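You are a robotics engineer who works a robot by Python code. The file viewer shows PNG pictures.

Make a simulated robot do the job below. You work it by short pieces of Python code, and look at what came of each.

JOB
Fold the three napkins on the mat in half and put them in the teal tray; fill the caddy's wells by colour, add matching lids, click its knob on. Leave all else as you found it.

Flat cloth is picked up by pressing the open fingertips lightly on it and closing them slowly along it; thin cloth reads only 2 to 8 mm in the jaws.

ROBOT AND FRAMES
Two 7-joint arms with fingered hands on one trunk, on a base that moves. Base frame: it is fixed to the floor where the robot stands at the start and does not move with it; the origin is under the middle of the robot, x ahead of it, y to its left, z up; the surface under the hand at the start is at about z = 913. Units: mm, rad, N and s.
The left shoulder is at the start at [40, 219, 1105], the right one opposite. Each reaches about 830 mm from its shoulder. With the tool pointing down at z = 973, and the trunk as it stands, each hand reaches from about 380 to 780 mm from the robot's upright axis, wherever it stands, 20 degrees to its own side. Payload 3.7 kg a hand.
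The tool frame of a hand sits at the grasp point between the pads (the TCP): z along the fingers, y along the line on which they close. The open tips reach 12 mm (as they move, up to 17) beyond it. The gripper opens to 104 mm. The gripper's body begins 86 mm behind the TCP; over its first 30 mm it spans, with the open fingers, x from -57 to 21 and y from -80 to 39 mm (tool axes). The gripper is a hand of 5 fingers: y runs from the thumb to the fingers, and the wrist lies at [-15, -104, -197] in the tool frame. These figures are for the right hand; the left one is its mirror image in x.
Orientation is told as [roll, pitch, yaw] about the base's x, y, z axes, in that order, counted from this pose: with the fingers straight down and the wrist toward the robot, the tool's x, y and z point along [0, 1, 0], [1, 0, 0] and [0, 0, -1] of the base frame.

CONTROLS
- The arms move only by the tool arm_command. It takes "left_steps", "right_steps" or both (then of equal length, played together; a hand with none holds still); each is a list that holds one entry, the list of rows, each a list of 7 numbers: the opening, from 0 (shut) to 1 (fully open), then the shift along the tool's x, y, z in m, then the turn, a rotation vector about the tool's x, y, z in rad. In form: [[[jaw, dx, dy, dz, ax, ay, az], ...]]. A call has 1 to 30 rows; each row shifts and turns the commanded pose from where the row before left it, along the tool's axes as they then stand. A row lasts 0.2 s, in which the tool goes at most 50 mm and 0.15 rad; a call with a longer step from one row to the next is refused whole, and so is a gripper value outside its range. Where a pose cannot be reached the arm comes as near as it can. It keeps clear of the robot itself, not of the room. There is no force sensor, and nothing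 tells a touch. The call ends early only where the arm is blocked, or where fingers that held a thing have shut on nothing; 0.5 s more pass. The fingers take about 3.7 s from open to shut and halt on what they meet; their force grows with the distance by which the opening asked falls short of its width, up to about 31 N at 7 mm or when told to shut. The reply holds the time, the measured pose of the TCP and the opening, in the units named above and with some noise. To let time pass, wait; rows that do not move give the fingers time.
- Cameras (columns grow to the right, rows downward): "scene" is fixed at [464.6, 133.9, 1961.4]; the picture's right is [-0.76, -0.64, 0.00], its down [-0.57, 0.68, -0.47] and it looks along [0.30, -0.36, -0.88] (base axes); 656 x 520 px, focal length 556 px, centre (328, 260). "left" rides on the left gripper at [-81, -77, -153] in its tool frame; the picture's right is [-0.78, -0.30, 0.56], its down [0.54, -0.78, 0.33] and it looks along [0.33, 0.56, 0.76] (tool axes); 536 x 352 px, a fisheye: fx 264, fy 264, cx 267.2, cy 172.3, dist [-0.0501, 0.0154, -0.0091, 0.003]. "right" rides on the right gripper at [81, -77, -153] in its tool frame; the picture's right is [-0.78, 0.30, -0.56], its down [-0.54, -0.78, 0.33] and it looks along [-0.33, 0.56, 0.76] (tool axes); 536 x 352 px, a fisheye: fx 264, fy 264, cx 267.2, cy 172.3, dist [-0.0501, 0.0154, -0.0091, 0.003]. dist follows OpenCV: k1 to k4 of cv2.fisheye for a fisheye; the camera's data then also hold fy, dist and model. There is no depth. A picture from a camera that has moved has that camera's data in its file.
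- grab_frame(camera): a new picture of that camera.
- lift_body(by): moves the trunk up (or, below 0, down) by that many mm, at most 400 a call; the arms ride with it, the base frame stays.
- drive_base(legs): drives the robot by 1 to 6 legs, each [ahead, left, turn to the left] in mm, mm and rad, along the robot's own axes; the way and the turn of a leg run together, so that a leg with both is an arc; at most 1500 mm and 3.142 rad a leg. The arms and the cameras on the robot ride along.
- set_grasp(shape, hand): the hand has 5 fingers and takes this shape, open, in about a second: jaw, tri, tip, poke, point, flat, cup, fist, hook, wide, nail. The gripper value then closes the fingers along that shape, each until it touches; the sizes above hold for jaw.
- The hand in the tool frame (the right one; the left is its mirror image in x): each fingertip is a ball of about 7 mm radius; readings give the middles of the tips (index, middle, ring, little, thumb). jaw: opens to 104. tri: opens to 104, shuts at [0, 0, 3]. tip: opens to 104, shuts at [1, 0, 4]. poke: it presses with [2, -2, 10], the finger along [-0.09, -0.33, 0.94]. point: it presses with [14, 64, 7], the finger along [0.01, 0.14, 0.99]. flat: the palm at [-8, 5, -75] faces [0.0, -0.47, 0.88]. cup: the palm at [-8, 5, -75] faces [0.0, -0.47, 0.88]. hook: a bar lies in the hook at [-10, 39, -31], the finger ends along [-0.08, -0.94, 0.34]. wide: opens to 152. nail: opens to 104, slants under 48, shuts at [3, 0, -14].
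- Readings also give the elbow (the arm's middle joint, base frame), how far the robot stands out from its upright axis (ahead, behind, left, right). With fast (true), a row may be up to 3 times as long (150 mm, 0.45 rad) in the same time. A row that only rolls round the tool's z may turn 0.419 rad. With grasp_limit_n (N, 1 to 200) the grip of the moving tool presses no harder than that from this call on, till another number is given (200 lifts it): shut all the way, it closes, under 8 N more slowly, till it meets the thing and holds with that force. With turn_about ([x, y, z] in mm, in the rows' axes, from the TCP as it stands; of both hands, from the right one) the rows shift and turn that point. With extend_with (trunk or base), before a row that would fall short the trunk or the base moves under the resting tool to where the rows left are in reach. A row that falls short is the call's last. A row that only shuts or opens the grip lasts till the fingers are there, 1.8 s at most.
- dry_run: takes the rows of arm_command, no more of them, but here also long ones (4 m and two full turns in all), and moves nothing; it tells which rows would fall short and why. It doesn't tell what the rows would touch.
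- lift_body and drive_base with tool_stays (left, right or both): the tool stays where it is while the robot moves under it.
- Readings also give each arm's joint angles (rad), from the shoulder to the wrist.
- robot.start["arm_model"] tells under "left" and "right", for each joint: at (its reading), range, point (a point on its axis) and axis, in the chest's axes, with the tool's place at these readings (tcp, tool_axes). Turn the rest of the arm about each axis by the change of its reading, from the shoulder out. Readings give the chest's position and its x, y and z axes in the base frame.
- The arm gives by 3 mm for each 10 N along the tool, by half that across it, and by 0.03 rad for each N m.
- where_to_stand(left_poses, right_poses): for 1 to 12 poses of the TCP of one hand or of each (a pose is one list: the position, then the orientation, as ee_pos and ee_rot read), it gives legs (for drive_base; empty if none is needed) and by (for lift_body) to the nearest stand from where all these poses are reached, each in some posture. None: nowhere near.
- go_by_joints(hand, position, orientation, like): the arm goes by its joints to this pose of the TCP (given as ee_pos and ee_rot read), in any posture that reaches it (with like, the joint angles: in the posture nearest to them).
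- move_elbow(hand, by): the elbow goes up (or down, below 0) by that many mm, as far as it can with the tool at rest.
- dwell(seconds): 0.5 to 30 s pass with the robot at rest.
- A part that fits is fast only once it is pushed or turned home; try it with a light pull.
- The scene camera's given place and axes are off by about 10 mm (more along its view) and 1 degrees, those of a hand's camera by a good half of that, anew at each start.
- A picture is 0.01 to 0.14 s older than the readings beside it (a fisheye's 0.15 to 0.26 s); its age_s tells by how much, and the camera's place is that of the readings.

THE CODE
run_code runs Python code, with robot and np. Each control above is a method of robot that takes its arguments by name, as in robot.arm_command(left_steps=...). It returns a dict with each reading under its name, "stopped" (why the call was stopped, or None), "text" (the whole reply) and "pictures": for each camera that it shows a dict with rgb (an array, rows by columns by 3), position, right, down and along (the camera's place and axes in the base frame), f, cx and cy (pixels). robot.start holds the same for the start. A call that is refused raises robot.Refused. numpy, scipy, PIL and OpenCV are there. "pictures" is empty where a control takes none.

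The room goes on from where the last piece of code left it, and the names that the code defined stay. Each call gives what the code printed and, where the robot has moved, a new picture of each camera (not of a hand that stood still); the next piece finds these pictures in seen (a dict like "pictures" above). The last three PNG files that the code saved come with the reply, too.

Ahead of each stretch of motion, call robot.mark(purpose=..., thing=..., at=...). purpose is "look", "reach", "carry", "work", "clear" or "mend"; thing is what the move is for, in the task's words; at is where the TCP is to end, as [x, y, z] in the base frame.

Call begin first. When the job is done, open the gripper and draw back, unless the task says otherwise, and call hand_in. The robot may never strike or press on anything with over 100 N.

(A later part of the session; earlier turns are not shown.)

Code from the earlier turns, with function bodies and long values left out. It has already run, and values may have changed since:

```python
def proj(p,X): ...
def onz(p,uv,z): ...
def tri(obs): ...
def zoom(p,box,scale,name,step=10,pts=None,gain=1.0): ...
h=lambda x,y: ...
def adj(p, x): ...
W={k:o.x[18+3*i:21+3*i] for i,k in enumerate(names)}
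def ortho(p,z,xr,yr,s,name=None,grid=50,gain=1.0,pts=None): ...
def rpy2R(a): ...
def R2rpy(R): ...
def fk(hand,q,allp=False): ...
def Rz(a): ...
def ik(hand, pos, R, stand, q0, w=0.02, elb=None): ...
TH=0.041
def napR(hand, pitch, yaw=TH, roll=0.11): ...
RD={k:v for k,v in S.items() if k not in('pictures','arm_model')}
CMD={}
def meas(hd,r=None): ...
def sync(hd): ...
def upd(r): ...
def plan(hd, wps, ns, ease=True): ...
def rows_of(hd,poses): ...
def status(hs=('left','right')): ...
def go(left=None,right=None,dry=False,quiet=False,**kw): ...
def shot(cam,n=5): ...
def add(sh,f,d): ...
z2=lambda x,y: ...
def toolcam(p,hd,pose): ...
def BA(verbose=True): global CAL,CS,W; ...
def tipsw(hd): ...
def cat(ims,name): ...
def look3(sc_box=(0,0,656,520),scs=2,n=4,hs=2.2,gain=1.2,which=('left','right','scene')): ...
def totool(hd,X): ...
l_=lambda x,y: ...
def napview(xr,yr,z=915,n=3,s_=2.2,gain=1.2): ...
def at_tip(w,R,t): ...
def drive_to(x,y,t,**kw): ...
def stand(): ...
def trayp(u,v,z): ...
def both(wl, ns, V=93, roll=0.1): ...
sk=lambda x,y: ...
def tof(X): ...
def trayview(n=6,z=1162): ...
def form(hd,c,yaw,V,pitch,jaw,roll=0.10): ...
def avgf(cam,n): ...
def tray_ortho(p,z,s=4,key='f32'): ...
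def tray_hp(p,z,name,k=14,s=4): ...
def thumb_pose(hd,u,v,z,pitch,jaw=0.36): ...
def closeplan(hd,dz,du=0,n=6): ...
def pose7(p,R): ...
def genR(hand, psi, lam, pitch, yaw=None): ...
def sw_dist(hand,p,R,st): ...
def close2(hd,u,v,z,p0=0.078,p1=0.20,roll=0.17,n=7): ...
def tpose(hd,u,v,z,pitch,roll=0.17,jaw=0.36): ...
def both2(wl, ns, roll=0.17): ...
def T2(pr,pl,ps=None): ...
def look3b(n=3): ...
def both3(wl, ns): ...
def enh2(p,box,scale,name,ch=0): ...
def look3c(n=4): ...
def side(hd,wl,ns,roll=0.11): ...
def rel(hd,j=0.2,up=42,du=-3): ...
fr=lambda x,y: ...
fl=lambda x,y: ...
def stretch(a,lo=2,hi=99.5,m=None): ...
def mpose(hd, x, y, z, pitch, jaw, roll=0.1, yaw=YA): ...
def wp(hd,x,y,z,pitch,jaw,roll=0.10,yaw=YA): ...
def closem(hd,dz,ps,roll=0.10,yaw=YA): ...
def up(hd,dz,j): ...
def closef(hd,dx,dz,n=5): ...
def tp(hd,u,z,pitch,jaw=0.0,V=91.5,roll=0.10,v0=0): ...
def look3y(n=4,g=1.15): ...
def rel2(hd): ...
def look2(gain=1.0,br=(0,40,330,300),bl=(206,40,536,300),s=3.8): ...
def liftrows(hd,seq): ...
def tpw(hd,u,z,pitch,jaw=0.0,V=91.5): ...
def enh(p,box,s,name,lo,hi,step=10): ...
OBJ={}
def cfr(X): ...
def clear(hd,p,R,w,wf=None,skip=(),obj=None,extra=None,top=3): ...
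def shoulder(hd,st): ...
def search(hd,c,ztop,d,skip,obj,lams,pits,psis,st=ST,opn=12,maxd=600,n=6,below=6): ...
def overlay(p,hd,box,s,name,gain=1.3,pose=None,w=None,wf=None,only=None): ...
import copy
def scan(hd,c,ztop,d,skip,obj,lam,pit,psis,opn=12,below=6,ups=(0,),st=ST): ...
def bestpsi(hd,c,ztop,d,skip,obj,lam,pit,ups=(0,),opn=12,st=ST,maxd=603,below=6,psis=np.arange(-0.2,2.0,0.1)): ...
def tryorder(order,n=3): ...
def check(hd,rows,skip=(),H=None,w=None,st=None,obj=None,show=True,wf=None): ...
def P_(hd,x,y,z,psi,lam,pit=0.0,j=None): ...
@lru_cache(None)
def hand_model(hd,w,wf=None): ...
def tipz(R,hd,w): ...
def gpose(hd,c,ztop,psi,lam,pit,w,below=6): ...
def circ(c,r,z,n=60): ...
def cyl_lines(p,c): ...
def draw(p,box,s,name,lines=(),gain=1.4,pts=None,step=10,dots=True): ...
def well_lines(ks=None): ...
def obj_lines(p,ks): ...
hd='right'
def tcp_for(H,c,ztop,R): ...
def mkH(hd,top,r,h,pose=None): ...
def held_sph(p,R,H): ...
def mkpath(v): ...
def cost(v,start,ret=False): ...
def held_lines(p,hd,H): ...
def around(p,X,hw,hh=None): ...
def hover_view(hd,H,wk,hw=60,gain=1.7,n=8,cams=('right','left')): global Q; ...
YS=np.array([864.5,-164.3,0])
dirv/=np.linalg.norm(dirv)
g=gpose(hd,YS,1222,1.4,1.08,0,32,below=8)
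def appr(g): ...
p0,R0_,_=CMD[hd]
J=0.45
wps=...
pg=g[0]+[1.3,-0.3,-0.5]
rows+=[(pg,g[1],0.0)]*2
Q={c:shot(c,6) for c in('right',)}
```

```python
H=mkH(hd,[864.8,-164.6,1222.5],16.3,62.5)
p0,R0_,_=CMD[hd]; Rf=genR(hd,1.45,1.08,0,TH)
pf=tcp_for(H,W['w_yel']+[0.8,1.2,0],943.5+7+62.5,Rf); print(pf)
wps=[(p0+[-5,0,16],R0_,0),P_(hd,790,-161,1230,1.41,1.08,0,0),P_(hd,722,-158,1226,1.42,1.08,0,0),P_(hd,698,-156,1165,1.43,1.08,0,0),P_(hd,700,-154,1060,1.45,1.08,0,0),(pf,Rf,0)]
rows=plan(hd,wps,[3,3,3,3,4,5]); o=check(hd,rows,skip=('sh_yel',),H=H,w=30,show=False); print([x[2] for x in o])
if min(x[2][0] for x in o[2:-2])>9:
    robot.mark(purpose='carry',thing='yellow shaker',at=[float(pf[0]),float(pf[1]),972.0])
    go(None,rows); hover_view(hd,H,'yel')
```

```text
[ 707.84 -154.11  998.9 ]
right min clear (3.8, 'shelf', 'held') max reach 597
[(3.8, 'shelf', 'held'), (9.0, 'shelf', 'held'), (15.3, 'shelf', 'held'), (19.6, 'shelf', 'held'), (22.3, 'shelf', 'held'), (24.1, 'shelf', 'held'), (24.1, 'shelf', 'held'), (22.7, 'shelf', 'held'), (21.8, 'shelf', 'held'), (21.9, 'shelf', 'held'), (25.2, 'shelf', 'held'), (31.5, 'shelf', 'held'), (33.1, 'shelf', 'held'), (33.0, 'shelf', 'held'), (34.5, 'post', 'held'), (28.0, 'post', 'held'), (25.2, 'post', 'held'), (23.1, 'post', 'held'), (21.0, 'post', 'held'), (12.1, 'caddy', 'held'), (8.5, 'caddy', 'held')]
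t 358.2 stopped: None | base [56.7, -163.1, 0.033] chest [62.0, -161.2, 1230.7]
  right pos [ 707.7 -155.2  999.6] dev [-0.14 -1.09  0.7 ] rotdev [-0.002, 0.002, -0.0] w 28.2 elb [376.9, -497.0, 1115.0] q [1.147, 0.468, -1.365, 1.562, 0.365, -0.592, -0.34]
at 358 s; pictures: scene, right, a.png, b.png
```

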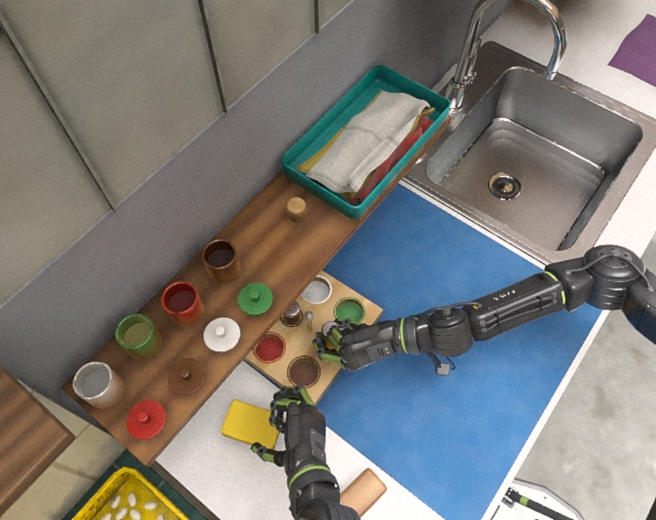

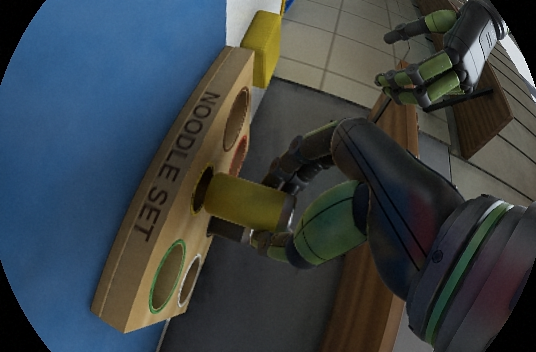

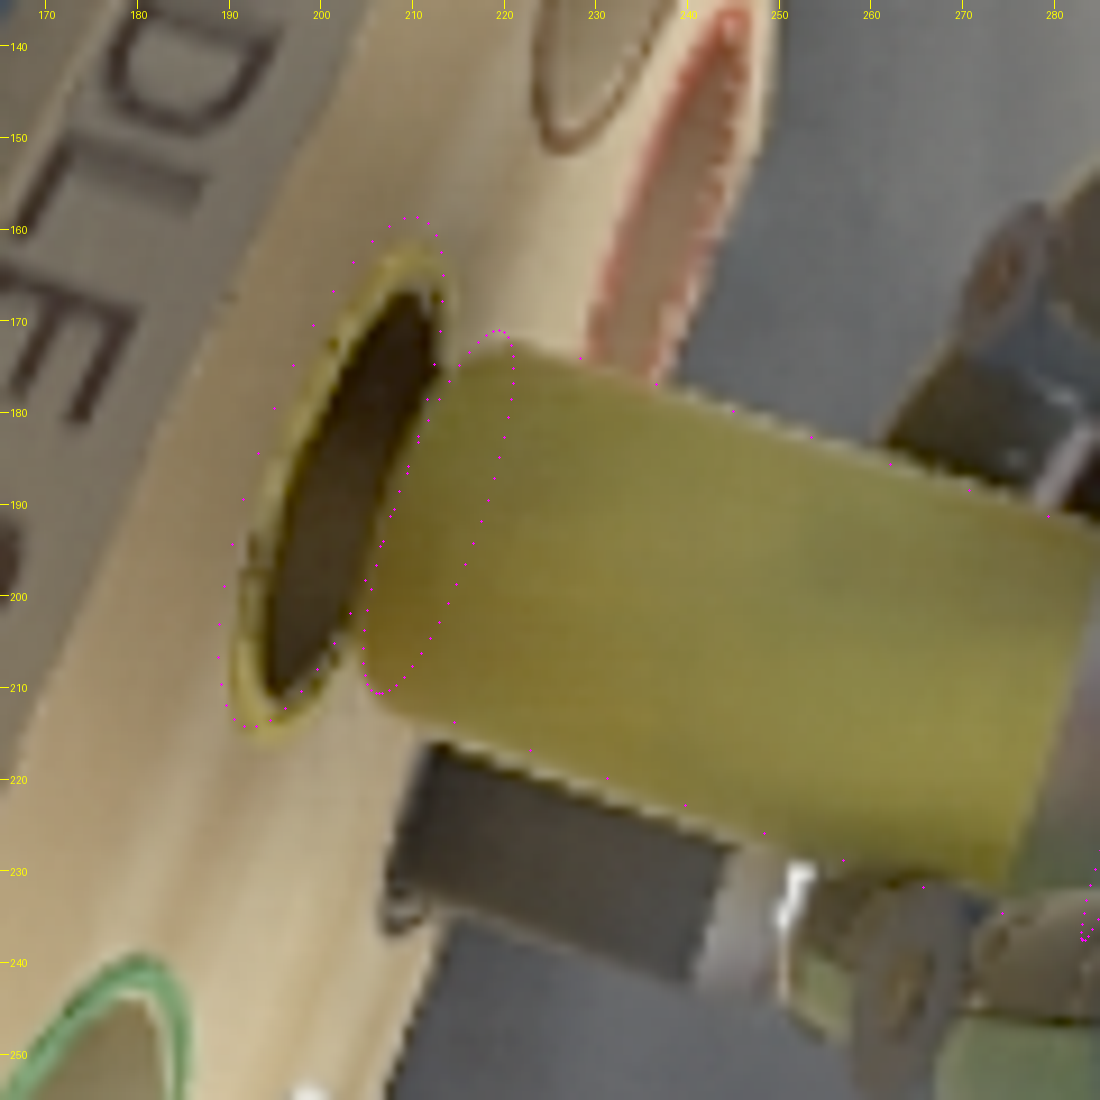

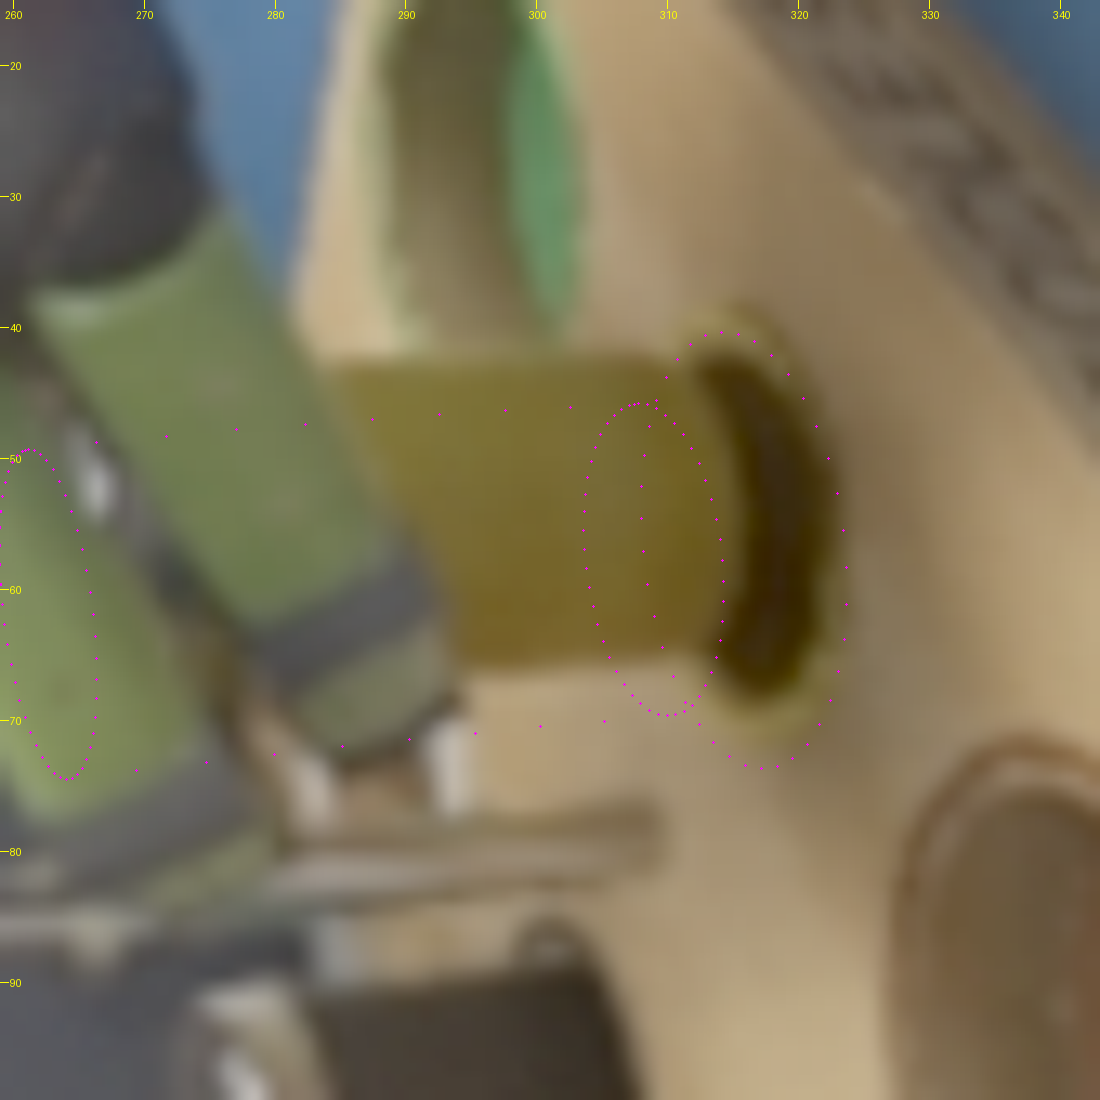

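```python
p,R,_=CMD[hd]; p1=p+[2.2,0.6,0]
go(None,plan(hd,[(p1+[0,0,-3],R,0),(p1+[0,0,-15],R,0)],[2,3]))
dz=meas(hd)[0][2]-CMD[hd][0][2]
if dz<2.0:
    go(None,plan(hd,[(p1+[0,0,-27.5],R,0)],[4]))
hover_view(hd,H,'yel',hw=70)
```

```text
t 359.5 stopped: None | base [56.7, -163.1, 0.033] chest [62.0, -161.3, 1230.7]
  right pos [ 709.8 -155.3  984.2] dev [-0.24 -1.79  0.3 ] rotdev [-0.002, 0.002, -0.0] w 28.2 elb [374.2, -493.8, 1106.1] q [1.115, 0.457, -1.361, 1.529, 0.333, -0.562, -0.337]
t 360.7 stopped: None | base [56.7, -163.1, 0.033] chest [61.5, -161.3, 1230.7]
  right pos [ 710.2 -155.2  972.8] dev [ 0.16 -1.69  1.4 ] rotdev [-0.002, 0.0, -0.002] w 28.2 elb [372.0, -491.1, 1099.0] q [1.091, 0.449, -1.356, 1.508, 0.305, -0.543, -0.333]
at 361 s; pictures: scene, right, a.png, b.png
```

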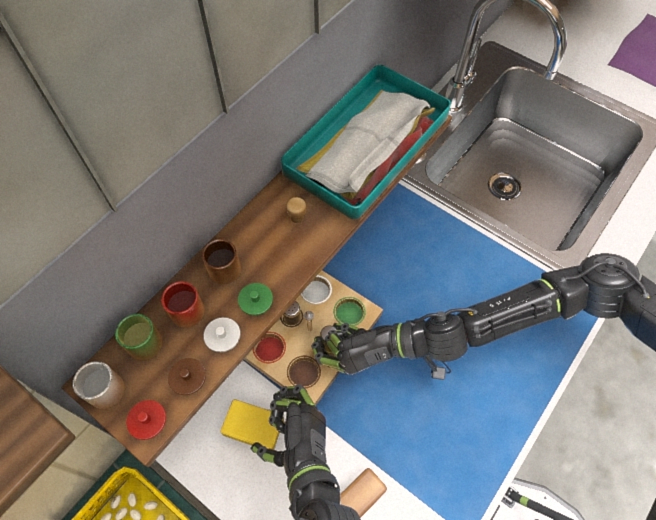

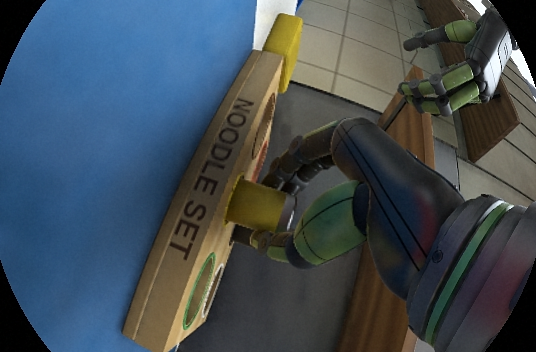

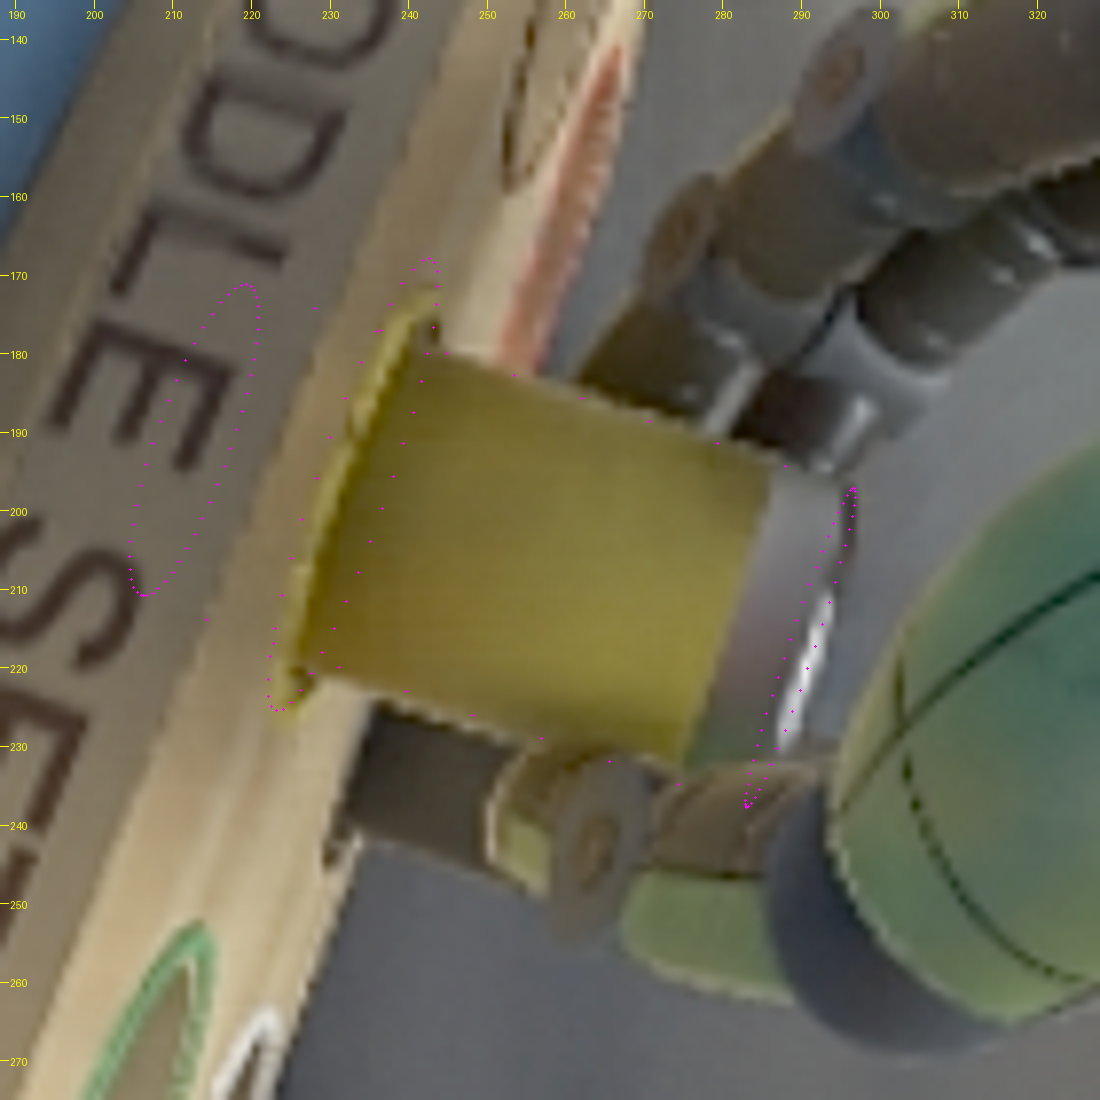

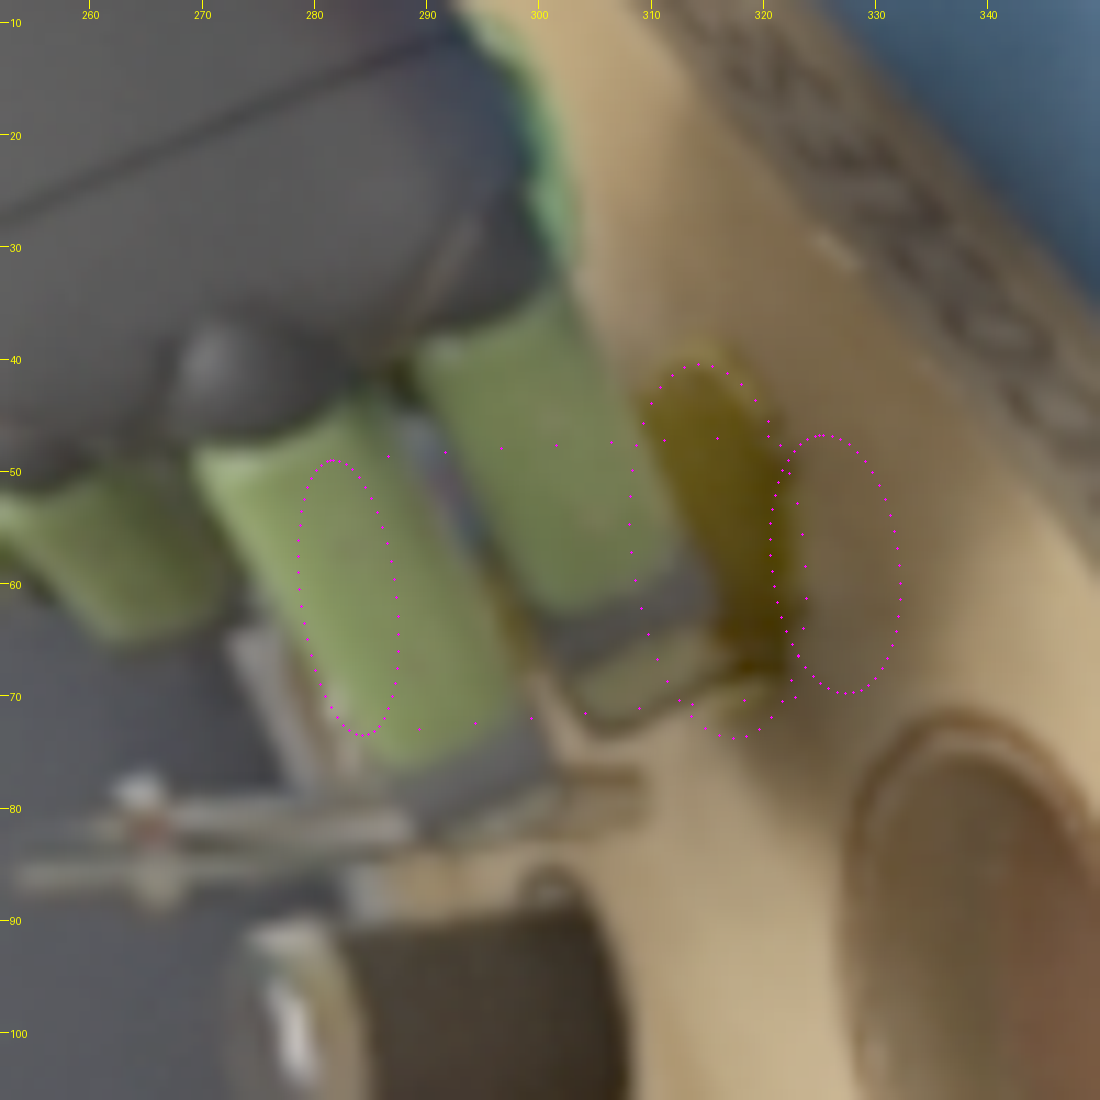

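```python
OBJ['sh_yel']=[(710,-154,16.5,922,985)]
def vcam(hd,p,R):
    q=dict(Q[hd]); pm,Rm=Q[hd]['tcp'][hd]; T=R@Rm.T
    q['position']=p+T@(Q[hd]['position']-pm)
    for k in('right','down','along'): q[k]=T@Q[hd][k]
    return q
for park in [P_('right',700,-400,1060,1.7,.9),P_('right',700,-395,1070,1.85,.85),P_('right',700,-400,1050,1.9,.75)]:
    q=vcam('right',park[0],park[1]); print(np.round(q['position']),round(sw_dist('right',park[0],park[1],stand())),clear('right',park[0],park[1],30,top=1))
    for k in('brn','red','grn','wht'):
        d=W['w_'+k]-q['position']; print('   ',k,np.round(proj(q,W['w_'+k])),'az',round(np.degrees(np.arctan2(d[1],d[0]))),'el',round(np.degrees(np.arctan2(-d[2],np.hypot(*d[:2])))),'d',round(np.linalg.norm(d)))
ob=copy.deepcopy(OBJ)
for it in('cup_brn','cup_red','cup_grn','cup_wht'):
    c=it[-3:]
    for lam,pit in((1.05,0.0),(1.0,0.06),(.9,.1)):
        print(it,lam,pit,'pick',scan('left',W[it],1212,51,(it,),ob,lam,pit,(1.0,1.1,1.2,1.3,1.4,1.5),st=stand()))
        print('     place',scan('left',W['w_'+c],977,51,(it,'caddy'),ob,lam,pit,(1.0,1.2,1.4,1.5,1.6,1.7,1.8),ups=(0,25),opn=8,st=stand()))
    ob[it]=[(*W['w_'+c][:2],25.7,922,977)]
```

```text
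[ 543. -515. 1090.] 492 [(64.1, 'shelf', 'little')]
    brn [259.  60.] az 69 el 18 d 490
    red [260.  97.] az 61 el 16 d 528
    grn [224. 102.] az 59 el 24 d 368
    wht [230. 145.] az 49 el 21 d 418
[ 563. -532. 1109.] 520 [(58.5, 'shelf', 'little')]
    brn [255.  87.] az 72 el 19 d 504
    red [257. 124.] az 64 el 18 d 538
    grn [219. 123.] az 63 el 26 d 380
    wht [225. 168.] az 53 el 23 d 424
[ 575. -542. 1106.] 541 [(59.6, 'shelf', 'little')]
    brn [273. 100.] az 74 el 19 d 509
    red [276. 137.] az 65 el 18 d 541
    grn [240. 135.] az 65 el 26 d 383
    wht [248. 180.] az 55 el 23 d 424
cup_brn 1.05 0.0 pick  1.0:24(wall,mid)/598 1.1:22(cup_red,thu)/594 1.2:19(cup_red,thu)/592 1.3:17(cup_red,thu)/592 1.4:14(cup_red,thu)/596 1.5:12(cup_red,thu)/601
     place  1.0:-9(sh_yel,ind)/471 1.2:-1(sh_yel,ind)/462 1.4:4(sh_yel,mid)/463 1.5:6(sh_yel,mid)/468 1.6:8(sh_yel,mid)/475 1.7:12(sh_yel,mid)/484 1.8:14(sh_yel,mid)/496
cup_brn 1.0 0.06 pick  1.0:24(wall,mid)/597 1.1:22(cup_red,thu)/594 1.2:19(cup_red,thu)/593 1.3:17(cup_red,thu)/595 1.4:14(cup_red,thu)/599 1.5:11(cup_red,thu)/606
     place  1.0:-9(sh_yel,ind)/469 1.2:-0(sh_yel,ind)/462 1.4:5(sh_yel,mid)/466 1.5:7(sh_yel,mid)/471 1.6:9(sh_yel,mid)/480 1.7:12(sh_yel,mid)/490 1.8:14(sh_yel,mid)/502
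cup_brn 0.9 0.1 pick  1.0:23(wall,mid)/603 1.1:22(cup_red,thu)/601 1.2:19(cup_red,thu)/602 1.3:17(cup_red,thu)/605 1.4:13(cup_red,thu)/611 1.5:11(cup_red,thu)/618
     place  1.0:-7(sh_yel,ind)/468 1.2:0(sh_yel,ind)/465 1.4:6(sh_yel,ind)/472 1.5:8(sh_yel,mid)/479 1.6:10(sh_yel,mid)/488 1.7:12(sh_yel,mid)/500 1.8:14(sh_yel,mid)/513
cup_red 1.05 0.0 pick  1.0:20(cup_grn,thu)/576 1.1:17(cup_grn,thu)/575 1.2:13(cup_grn,thu)/575 1.3:10(cup_grn,thu)/579 1.4:8(cup_grn,thu)/585 1.5:5(cup_grn,thu)/593
     place  1.0:-5(sh_blk,ind)/542 1.2:1(sh_blk,mid)/535 1.4:5(post,ind)/538 1.5:7(cup_brn,ind)/543 1.6:4(cup_brn,ind)/551 1.7:1(cup_brn,ind)/561 1.8:-2(cup_brn,ind)/573
cup_red 1.0 0.06 pick  1.0:20(cup_grn,thu)/576 1.1:17(cup_grn,thu)/576 1.2:13(cup_grn,thu)/578 1.3:10(cup_grn,thu)/582 1.4:8(cup_grn,thu)/589 1.5:5(cup_grn,thu)/599
     place  1.0:-4(sh_blk,ind)/541 1.2:1(cup_brn,thu)/536 1.4:6(cup_brn,thu)/541 1.5:9(cup_brn,thu)/548 1.6:7(cup_brn,ind)/556 1.7:4(cup_brn,ind)/567 1.8:2(cup_brn,ind)/580
cup_red 0.9 0.1 pick  1.0:20(cup_grn,thu)/584 1.1:17(cup_grn,thu)/585 1.2:14(cup_grn,thu)/588 1.3:10(cup_grn,thu)/594 1.4:8(cup_grn,thu)/603 1.5:5(cup_grn,thu)/613
     place  1.0:-3(sh_blk,ind)/541 1.2:3(sh_blk,ind)/540 1.4:7(sh_blk,mid)/548 1.5:9(sh_blk,mid)/556 1.6:12(sh_blk,mid)/566 1.7:10(cup_brn,ind)/577 1.8:7(cup_brn,ind)/591
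cup_grn 1.05 0.0 pick  1.0:15(wall,mid)/583 1.1:14(cup_wht,thu)/584 1.2:12(cup_wht,thu)/587 1.3:9(cup_wht,thu)/593 1.4:6(cup_wht,thu)/601 1.5:4(cup_wht,thu)/612
     place  1.0:21(sh_yel,thu)/545 1.2:16(sh_yel,thu)/526 1.4:11(sh_yel,thu)/517 1.5:8(sh_yel,thu)/516 1.6:6(sh_yel,thu)/518 1.7:4(sh_yel,thu)/522 1.8:1(sh_yel,thu)/529
cup_grn 1.0 0.06 pick  1.0:15(wall,mid)/584 1.1:14(cup_wht,thu)/586 1.2:12(cup_wht,thu)/591 1.3:9(cup_wht,thu)/598 1.4:6(cup_wht,thu)/607 1.5:4(cup_wht,thu)/618
     place  1.0:21(sh_yel,thu)/541 1.2:16(sh_yel,thu)/524 1.4:10(sh_yel,thu)/517 1.5:8(sh_yel,thu)/517 1.6:6(sh_yel,thu)/520 1.7:3(sh_yel,thu)/526 1.8:-0(sh_yel,thu)/534
cup_grn 0.9 0.1 pick  1.0:14(wall,mid)/593 1.1:14(cup_wht,thu)/597 1.2:12(cup_wht,thu)/603 1.3:9(cup_wht,thu)/611 1.4:6(cup_wht,thu)/621 1.5:3(cup_wht,thu)/633
     place  1.0:21(sh_yel,thu)/537 1.2:16(sh_yel,thu)/524 1.4:10(sh_yel,thu)/520 1.5:7(sh_yel,thu)/522 1.6:5(sh_yel,thu)/527 1.7:2(sh_yel,thu)/534 1.8:-1(sh_yel,thu)/542
cup_wht 1.05 0.0 pick  1.0:22(wall,mid)/580 1.1:26(wall,mid)/584 1.2:26(shelf,ind)/590 1.3:26(shelf,ind)/598 1.4:26(shelf,ind)/609 1.5:26(shelf,ind)/622
     place  1.0:-1(cup_grn,thu)/608 1.2:2(cup_grn,thu)/592 1.4:6(cup_grn,thu)/585 1.5:7(cup_grn,ind)/586 1.6:4(cup_grn,ind)/589 1.7:1(cup_grn,ind)/594 1.8:-2(cup_grn,ind)/602
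cup_wht 1.0 0.06 pick  1.0:22(wall,mid)/582 1.1:25(wall,mid)/587 1.2:27(shelf,ind)/594 1.3:27(shelf,ind)/604 1.4:27(shelf,ind)/615 1.5:27(shelf,ind)/629
     place  1.0:-2(cup_grn,thu)/605 1.2:1(cup_grn,thu)/591 1.4:6(cup_grn,thu)/586 1.5:9(cup_grn,thu)/588 1.6:7(cup_grn,ind)/592 1.7:4(cup_grn,ind)/599 1.8:2(cup_grn,ind)/607
cup_wht 0.9 0.1 pick  1.0:22(wall,mid)/593 1.1:25(wall,mid)/599 1.2:27(shelf,thu)/608 1.3:27(shelf,thu)/618 1.4:27(shelf,thu)/630 1.5:27(shelf,thu)/644
     place  1.0:0(cup_grn,thu)/602 1.2:5(cup_grn,thu)/592 1.4:11(cup_grn,thu)/591 1.5:10(sh_blk,thu)/594 1.6:8(post,thu)/600 1.7:4(post,thu)/607 1.8:2(post,thu)/617
at 361 s; pictures: none, as the robot has not moved
```

```python
JC=0.64
gB=gpose('left',W['cup_brn'],1212,1.15,1.0,0.04,51,below=6); print(gB[0],tipz(gB[1],'left',51))
p0,R0_,_=CMD['right']; J=0.45
CMD['right']=(p0+[0,0,1],R0_,J)
Rr=[(p0+[0,0,1],R0_,J)]*3+plan('right',[(p0+[-14,0,30],R0_,J),P_('right',668,-215,1050,1.5,1.0,0,J),P_('right',700,-385,1085,1.6,.85,0,0.4)],[3,4,7]); CMD['right']=(p0,R0_,0)
L=plan('left',[P_('left',680,10,1150,1.28,.95,0.02,JC),P_('left',725,-70,1228,1.18,1.0,0.04,JC),(gB[0]+appr(gB)*50+[0,0,14],gB[1],JC)],[6,5,6])
check('right',Rr,show=False); check('left',L,show=False)
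print([x[2] for x in check('right',Rr,show=False)][:8])
r=go(L,Rr,dry=True)
```

```text
[ 860.94  -78.75 1199.29] [np.float64(-8.157073144668066), np.float64(6.707353954404655), np.float64(-2.919263726023463)]
right min clear (6.1, 'sh_yel', 'thumb') max reach 478
left min clear (20.0, 'lid_grn', 'thumb') max reach 558
right min clear (6.1, 'sh_yel', 'thumb') max reach 478
[(6.1, 'sh_yel', 'thumb'), (6.1, 'sh_yel', 'thumb'), (6.1, 'sh_yel', 'thumb'), (6.1, 'sh_yel', 'thumb'), (6.5, 'sh_yel', 'thumb'), (8.5, 'sh_yel', 'index'), (13.1, 'sh_yel', 'index'), (22.2, 'sh_yel', 'index')]
left 17 rows, max step 29.5 0.028
right 17 rows, max step 33.7 0.034
every row is in reach
left fingertips at the last pose, as now bent (base frame): [[831.0, -137.0, 1205.0], [839.0, -132.0, 1219.0], [781.0, -108.0, 1263.0], [781.0, -106.0, 1276.0], [799.0, -64.0, 1210.0]]
right fingertips at the last pose, as now bent (base frame): [[696.0, -366.0, 1077.0], [707.0, -366.0, 1090.0], [667.0, -393.0, 1148.0], [672.0, -393.0, 1159.0], [703.0, -408.0, 1083.0]]
at 361 s; pictures: scene
```

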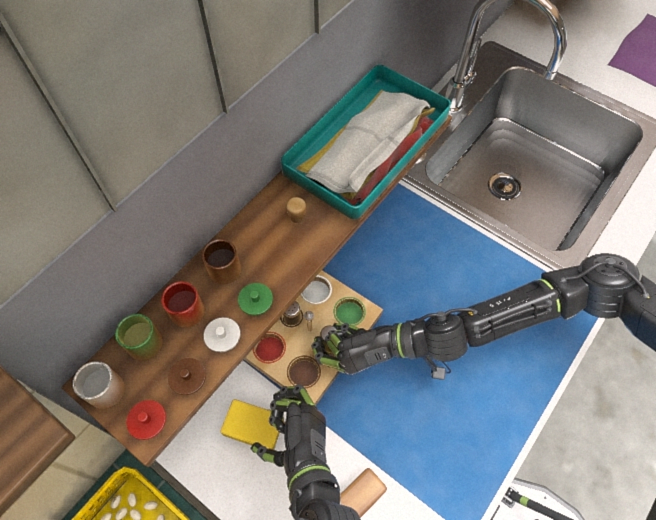

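```python
Rr[0]=(p0,R0_,J)
robot.mark(purpose='reach',thing='brown cup',at=[float(x) for x in gB[0]])
go(L,Rr)
Q={c:shot(c,6) for c in('left','right','scene')}
draw(Q['left'],(190,100,390,300),5.5,'a.png',obj_lines(Q['left'],['cup_brn']),gain=1.8)
draw(Q['right'],(170,30,310,190),7,'b.png',well_lines(['brn','red','grn','wht'])+obj_lines(Q['right'],['sh_blk','sh_yel']),gain=1.5)
draw(Q['scene'],(170,190,400,400),5,'c.png',obj_lines(Q['scene'],['cup_brn']),gain=1.5,pts=proj(Q['scene'],tipsw('left')))
```

```text
t 365.2 stopped: None | base [56.7, -163.1, 0.033] chest [62.2, -163.9, 1232.9]
  left pos [ 814.8 -101.1 1212.3] dev [-0.82 -1.23 -0.99] rotdev [-0.0, -0.004, 0.002] w 69.1 elb [393.1, 113.1, 1315.9] q [1.85, 0.204, -1.777, 1.012, 1.098, -0.632, -0.293]
  right pos [ 699.7 -388.6 1085.4] dev [-0.3 -3.6  0.4] rotdev [0.0, -0.002, -0.002] w 41.9 elb [300.9, -629.9, 1217.1] q [1.471, 0.998, -1.436, 1.496, 1.967, -0.674, -1.63]
at 365 s; pictures: scene, right, left, a.png, b.png, c.png
```

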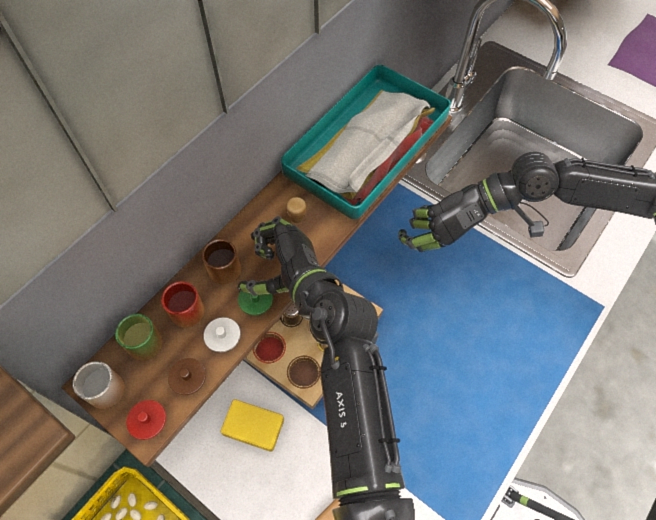

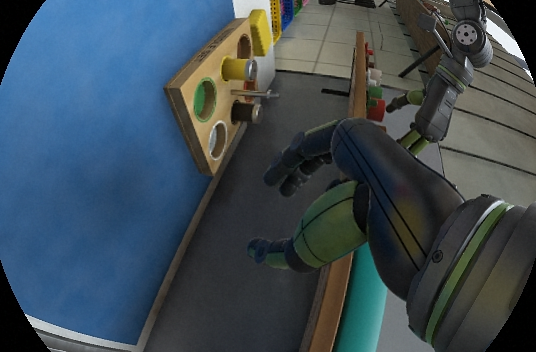

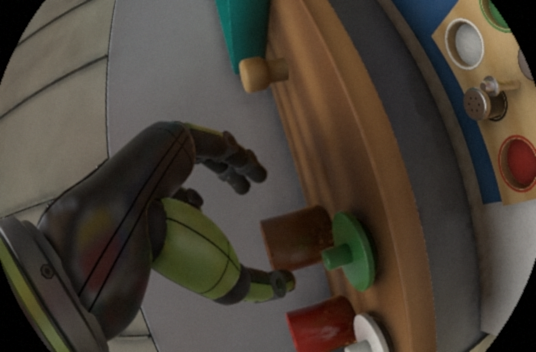

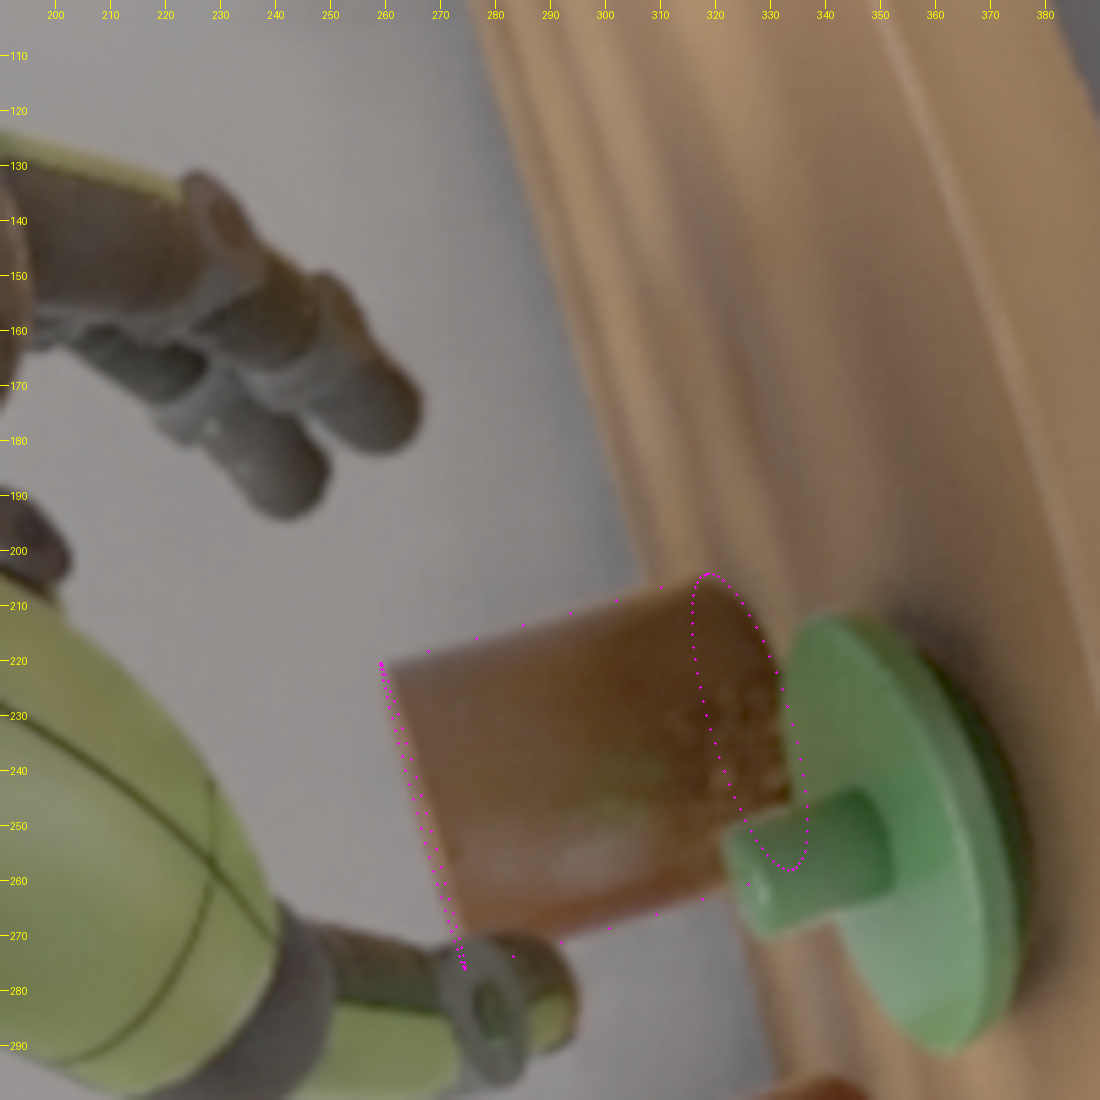

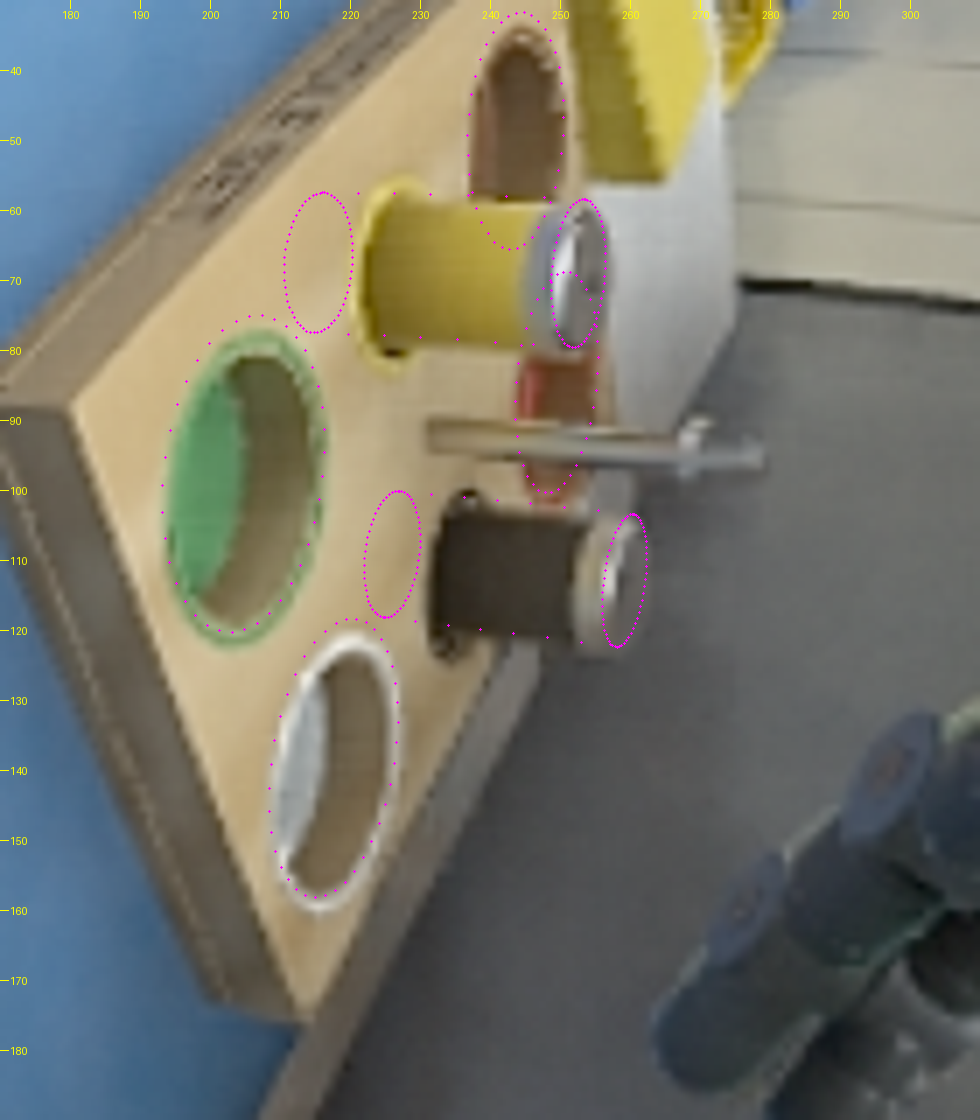

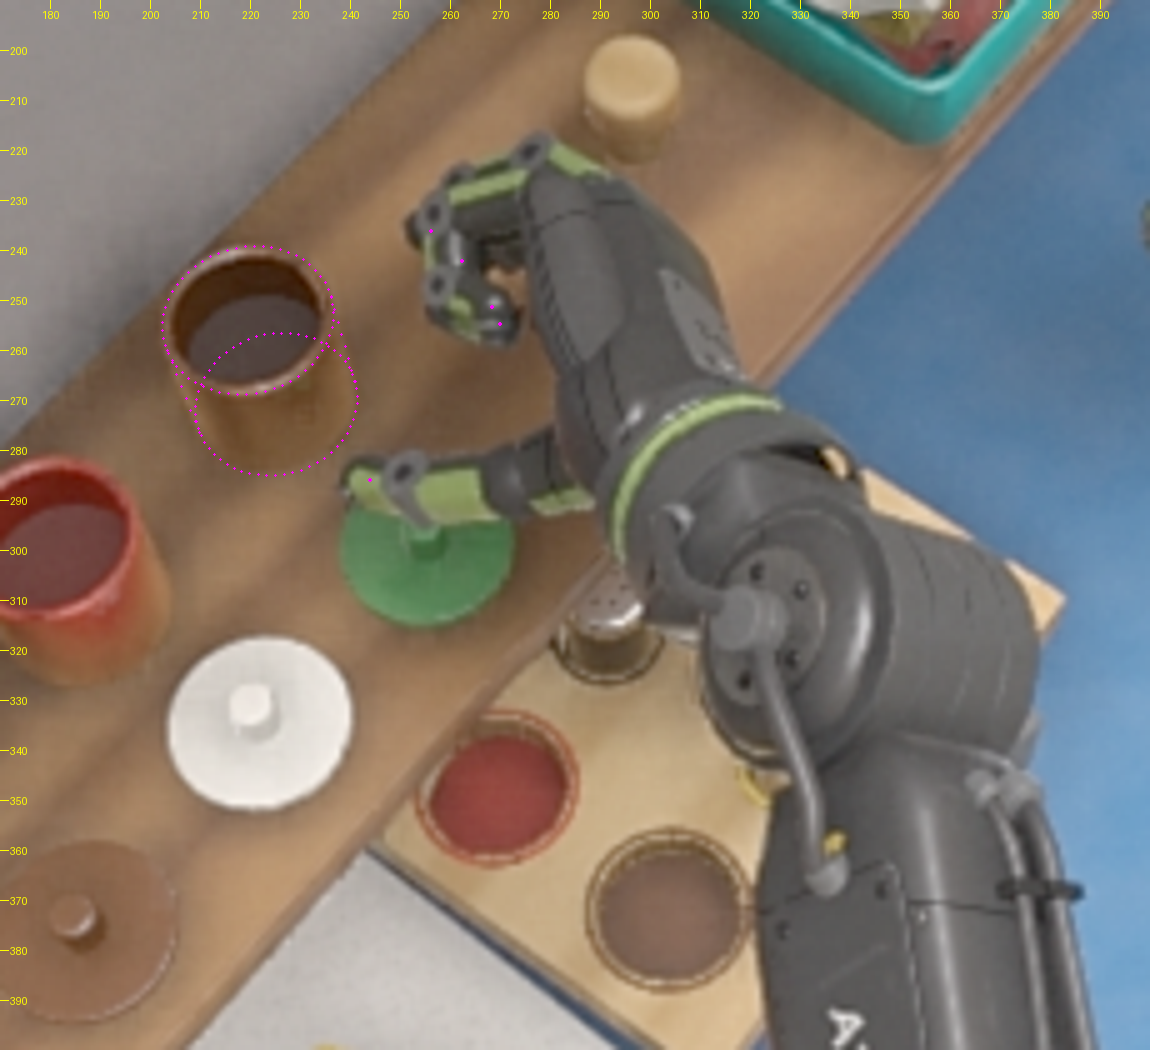

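```python
hd='left'
pg=gB[0]+[0.8,1.0,0.5]
rows=plan(hd,[(pg,gB[1],0.62)],[6]); print([x[2] for x in check(hd,rows,show=False)])
go(rows,None)
Q={c:shot(c,4) for c in('left','scene')}
draw(Q['left'],(190,100,390,300),5.5,'a.png',obj_lines(Q['left'],['cup_brn']),gain=1.8)
draw(Q['scene'],(170,190,300,320),8,'c.png',obj_lines(Q['scene'],['cup_brn']),gain=1.5,pts=proj(Q['scene'],tipsw('left')))
```

```text
left min clear (5.1, 'cup_brn', 'middle') max reach 594
[(20.1, 'lid_grn', 'thumb'), (16.1, 'cup_brn', 'middle'), (10.1, 'cup_brn', 'middle'), (6.1, 'cup_brn', 'middle'), (5.4, 'cup_brn', 'middle'), (5.1, 'cup_brn', 'middle')]
t 367.3 stopped: None | base [56.7, -163.1, 0.033] chest [62.4, -164.1, 1233.2]
  left pos [ 860.9  -79.2 1199.9] dev [-0.84 -1.45  0.11] rotdev [-0.0, -0.004, 0.004] w 65.8 elb [402.9, 77.0, 1291.1] q [1.763, 0.093, -1.723, 0.651, 1.347, -0.538, -0.682]
at 367 s; pictures: scene, left, a.png, c.png
```

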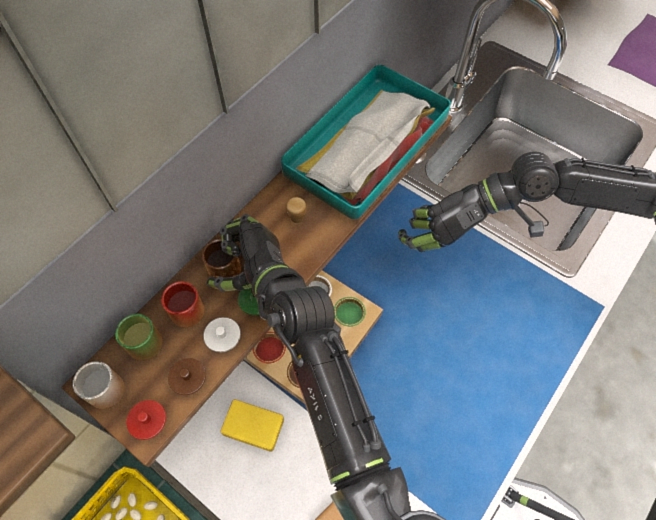

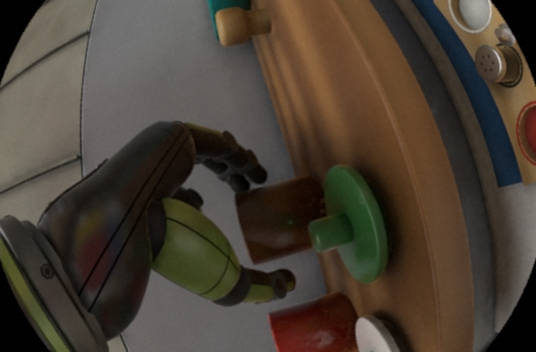

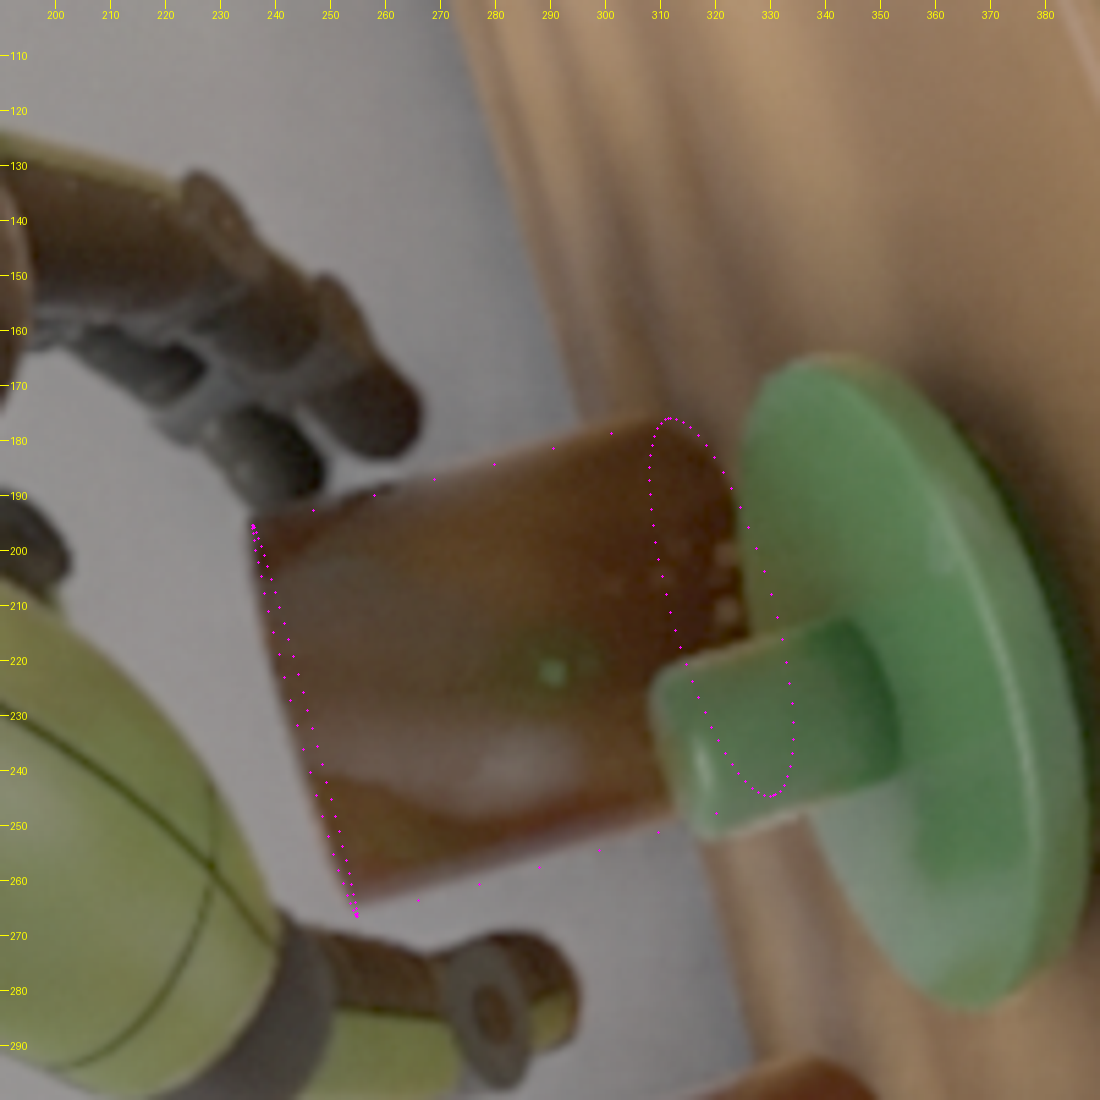

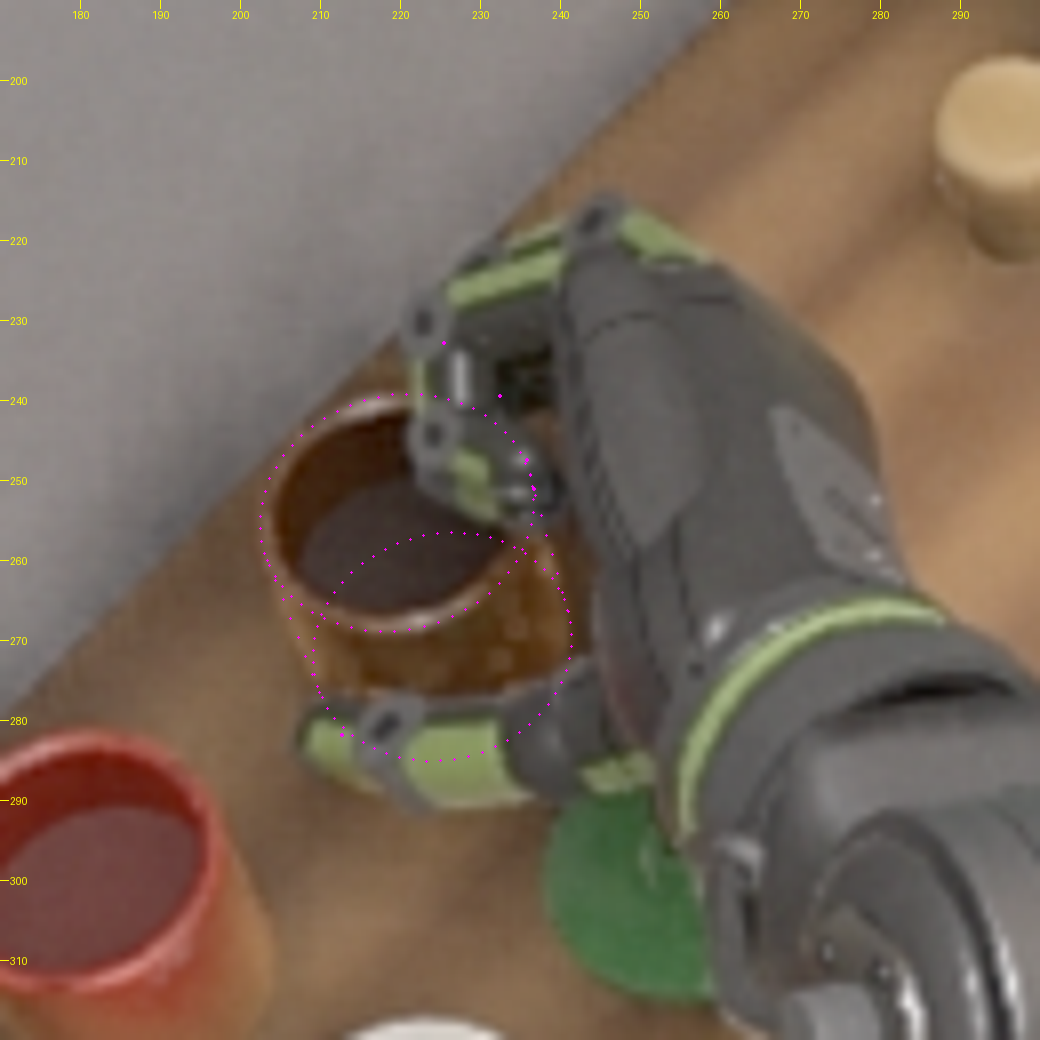

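```python
p,R,j=CMD[hd]; p1=p+[0,-0.4,-1]
go([(p1,R,0.56),(p1,R,0.0),(p1,R,0.0)],None,grasp_limit_n=12)
Q={c:shot(c,4) for c in('left','scene')}
print(RD['left_fingertips'])
draw(Q['left'],(190,100,390,300),5.5,'a.png',obj_lines(Q['left'],['cup_brn']),gain=1.8)
draw(Q['scene'],(170,190,300,320),8,'c.png',obj_lines(Q['scene'],['cup_brn']),gain=1.5,pts=proj(Q['scene'],tipsw('left')))
```

```text
t 369.4 stopped: None | base [56.7, -163.1, 0.033] chest [62.5, -164.1, 1233.1]
  left pos [ 861.   -79.6 1198.6] dev [-0.74 -1.45 -0.19] rotdev [-0.0, -0.004, 0.004] w 44.3 elb [402.9, 77.0, 1291.1] q [1.761, 0.091, -1.724, 0.649, 1.346, -0.538, -0.681]
[[-8.9, 27.6, 4.1], [7.5, 29.8, 3.9], [24.5, -6.9, -61.3], [36.3, -6.7, -67.7], [-0.5, -31.2, 2.5]]
at 369 s; pictures: scene, left, a.png, c.png
```

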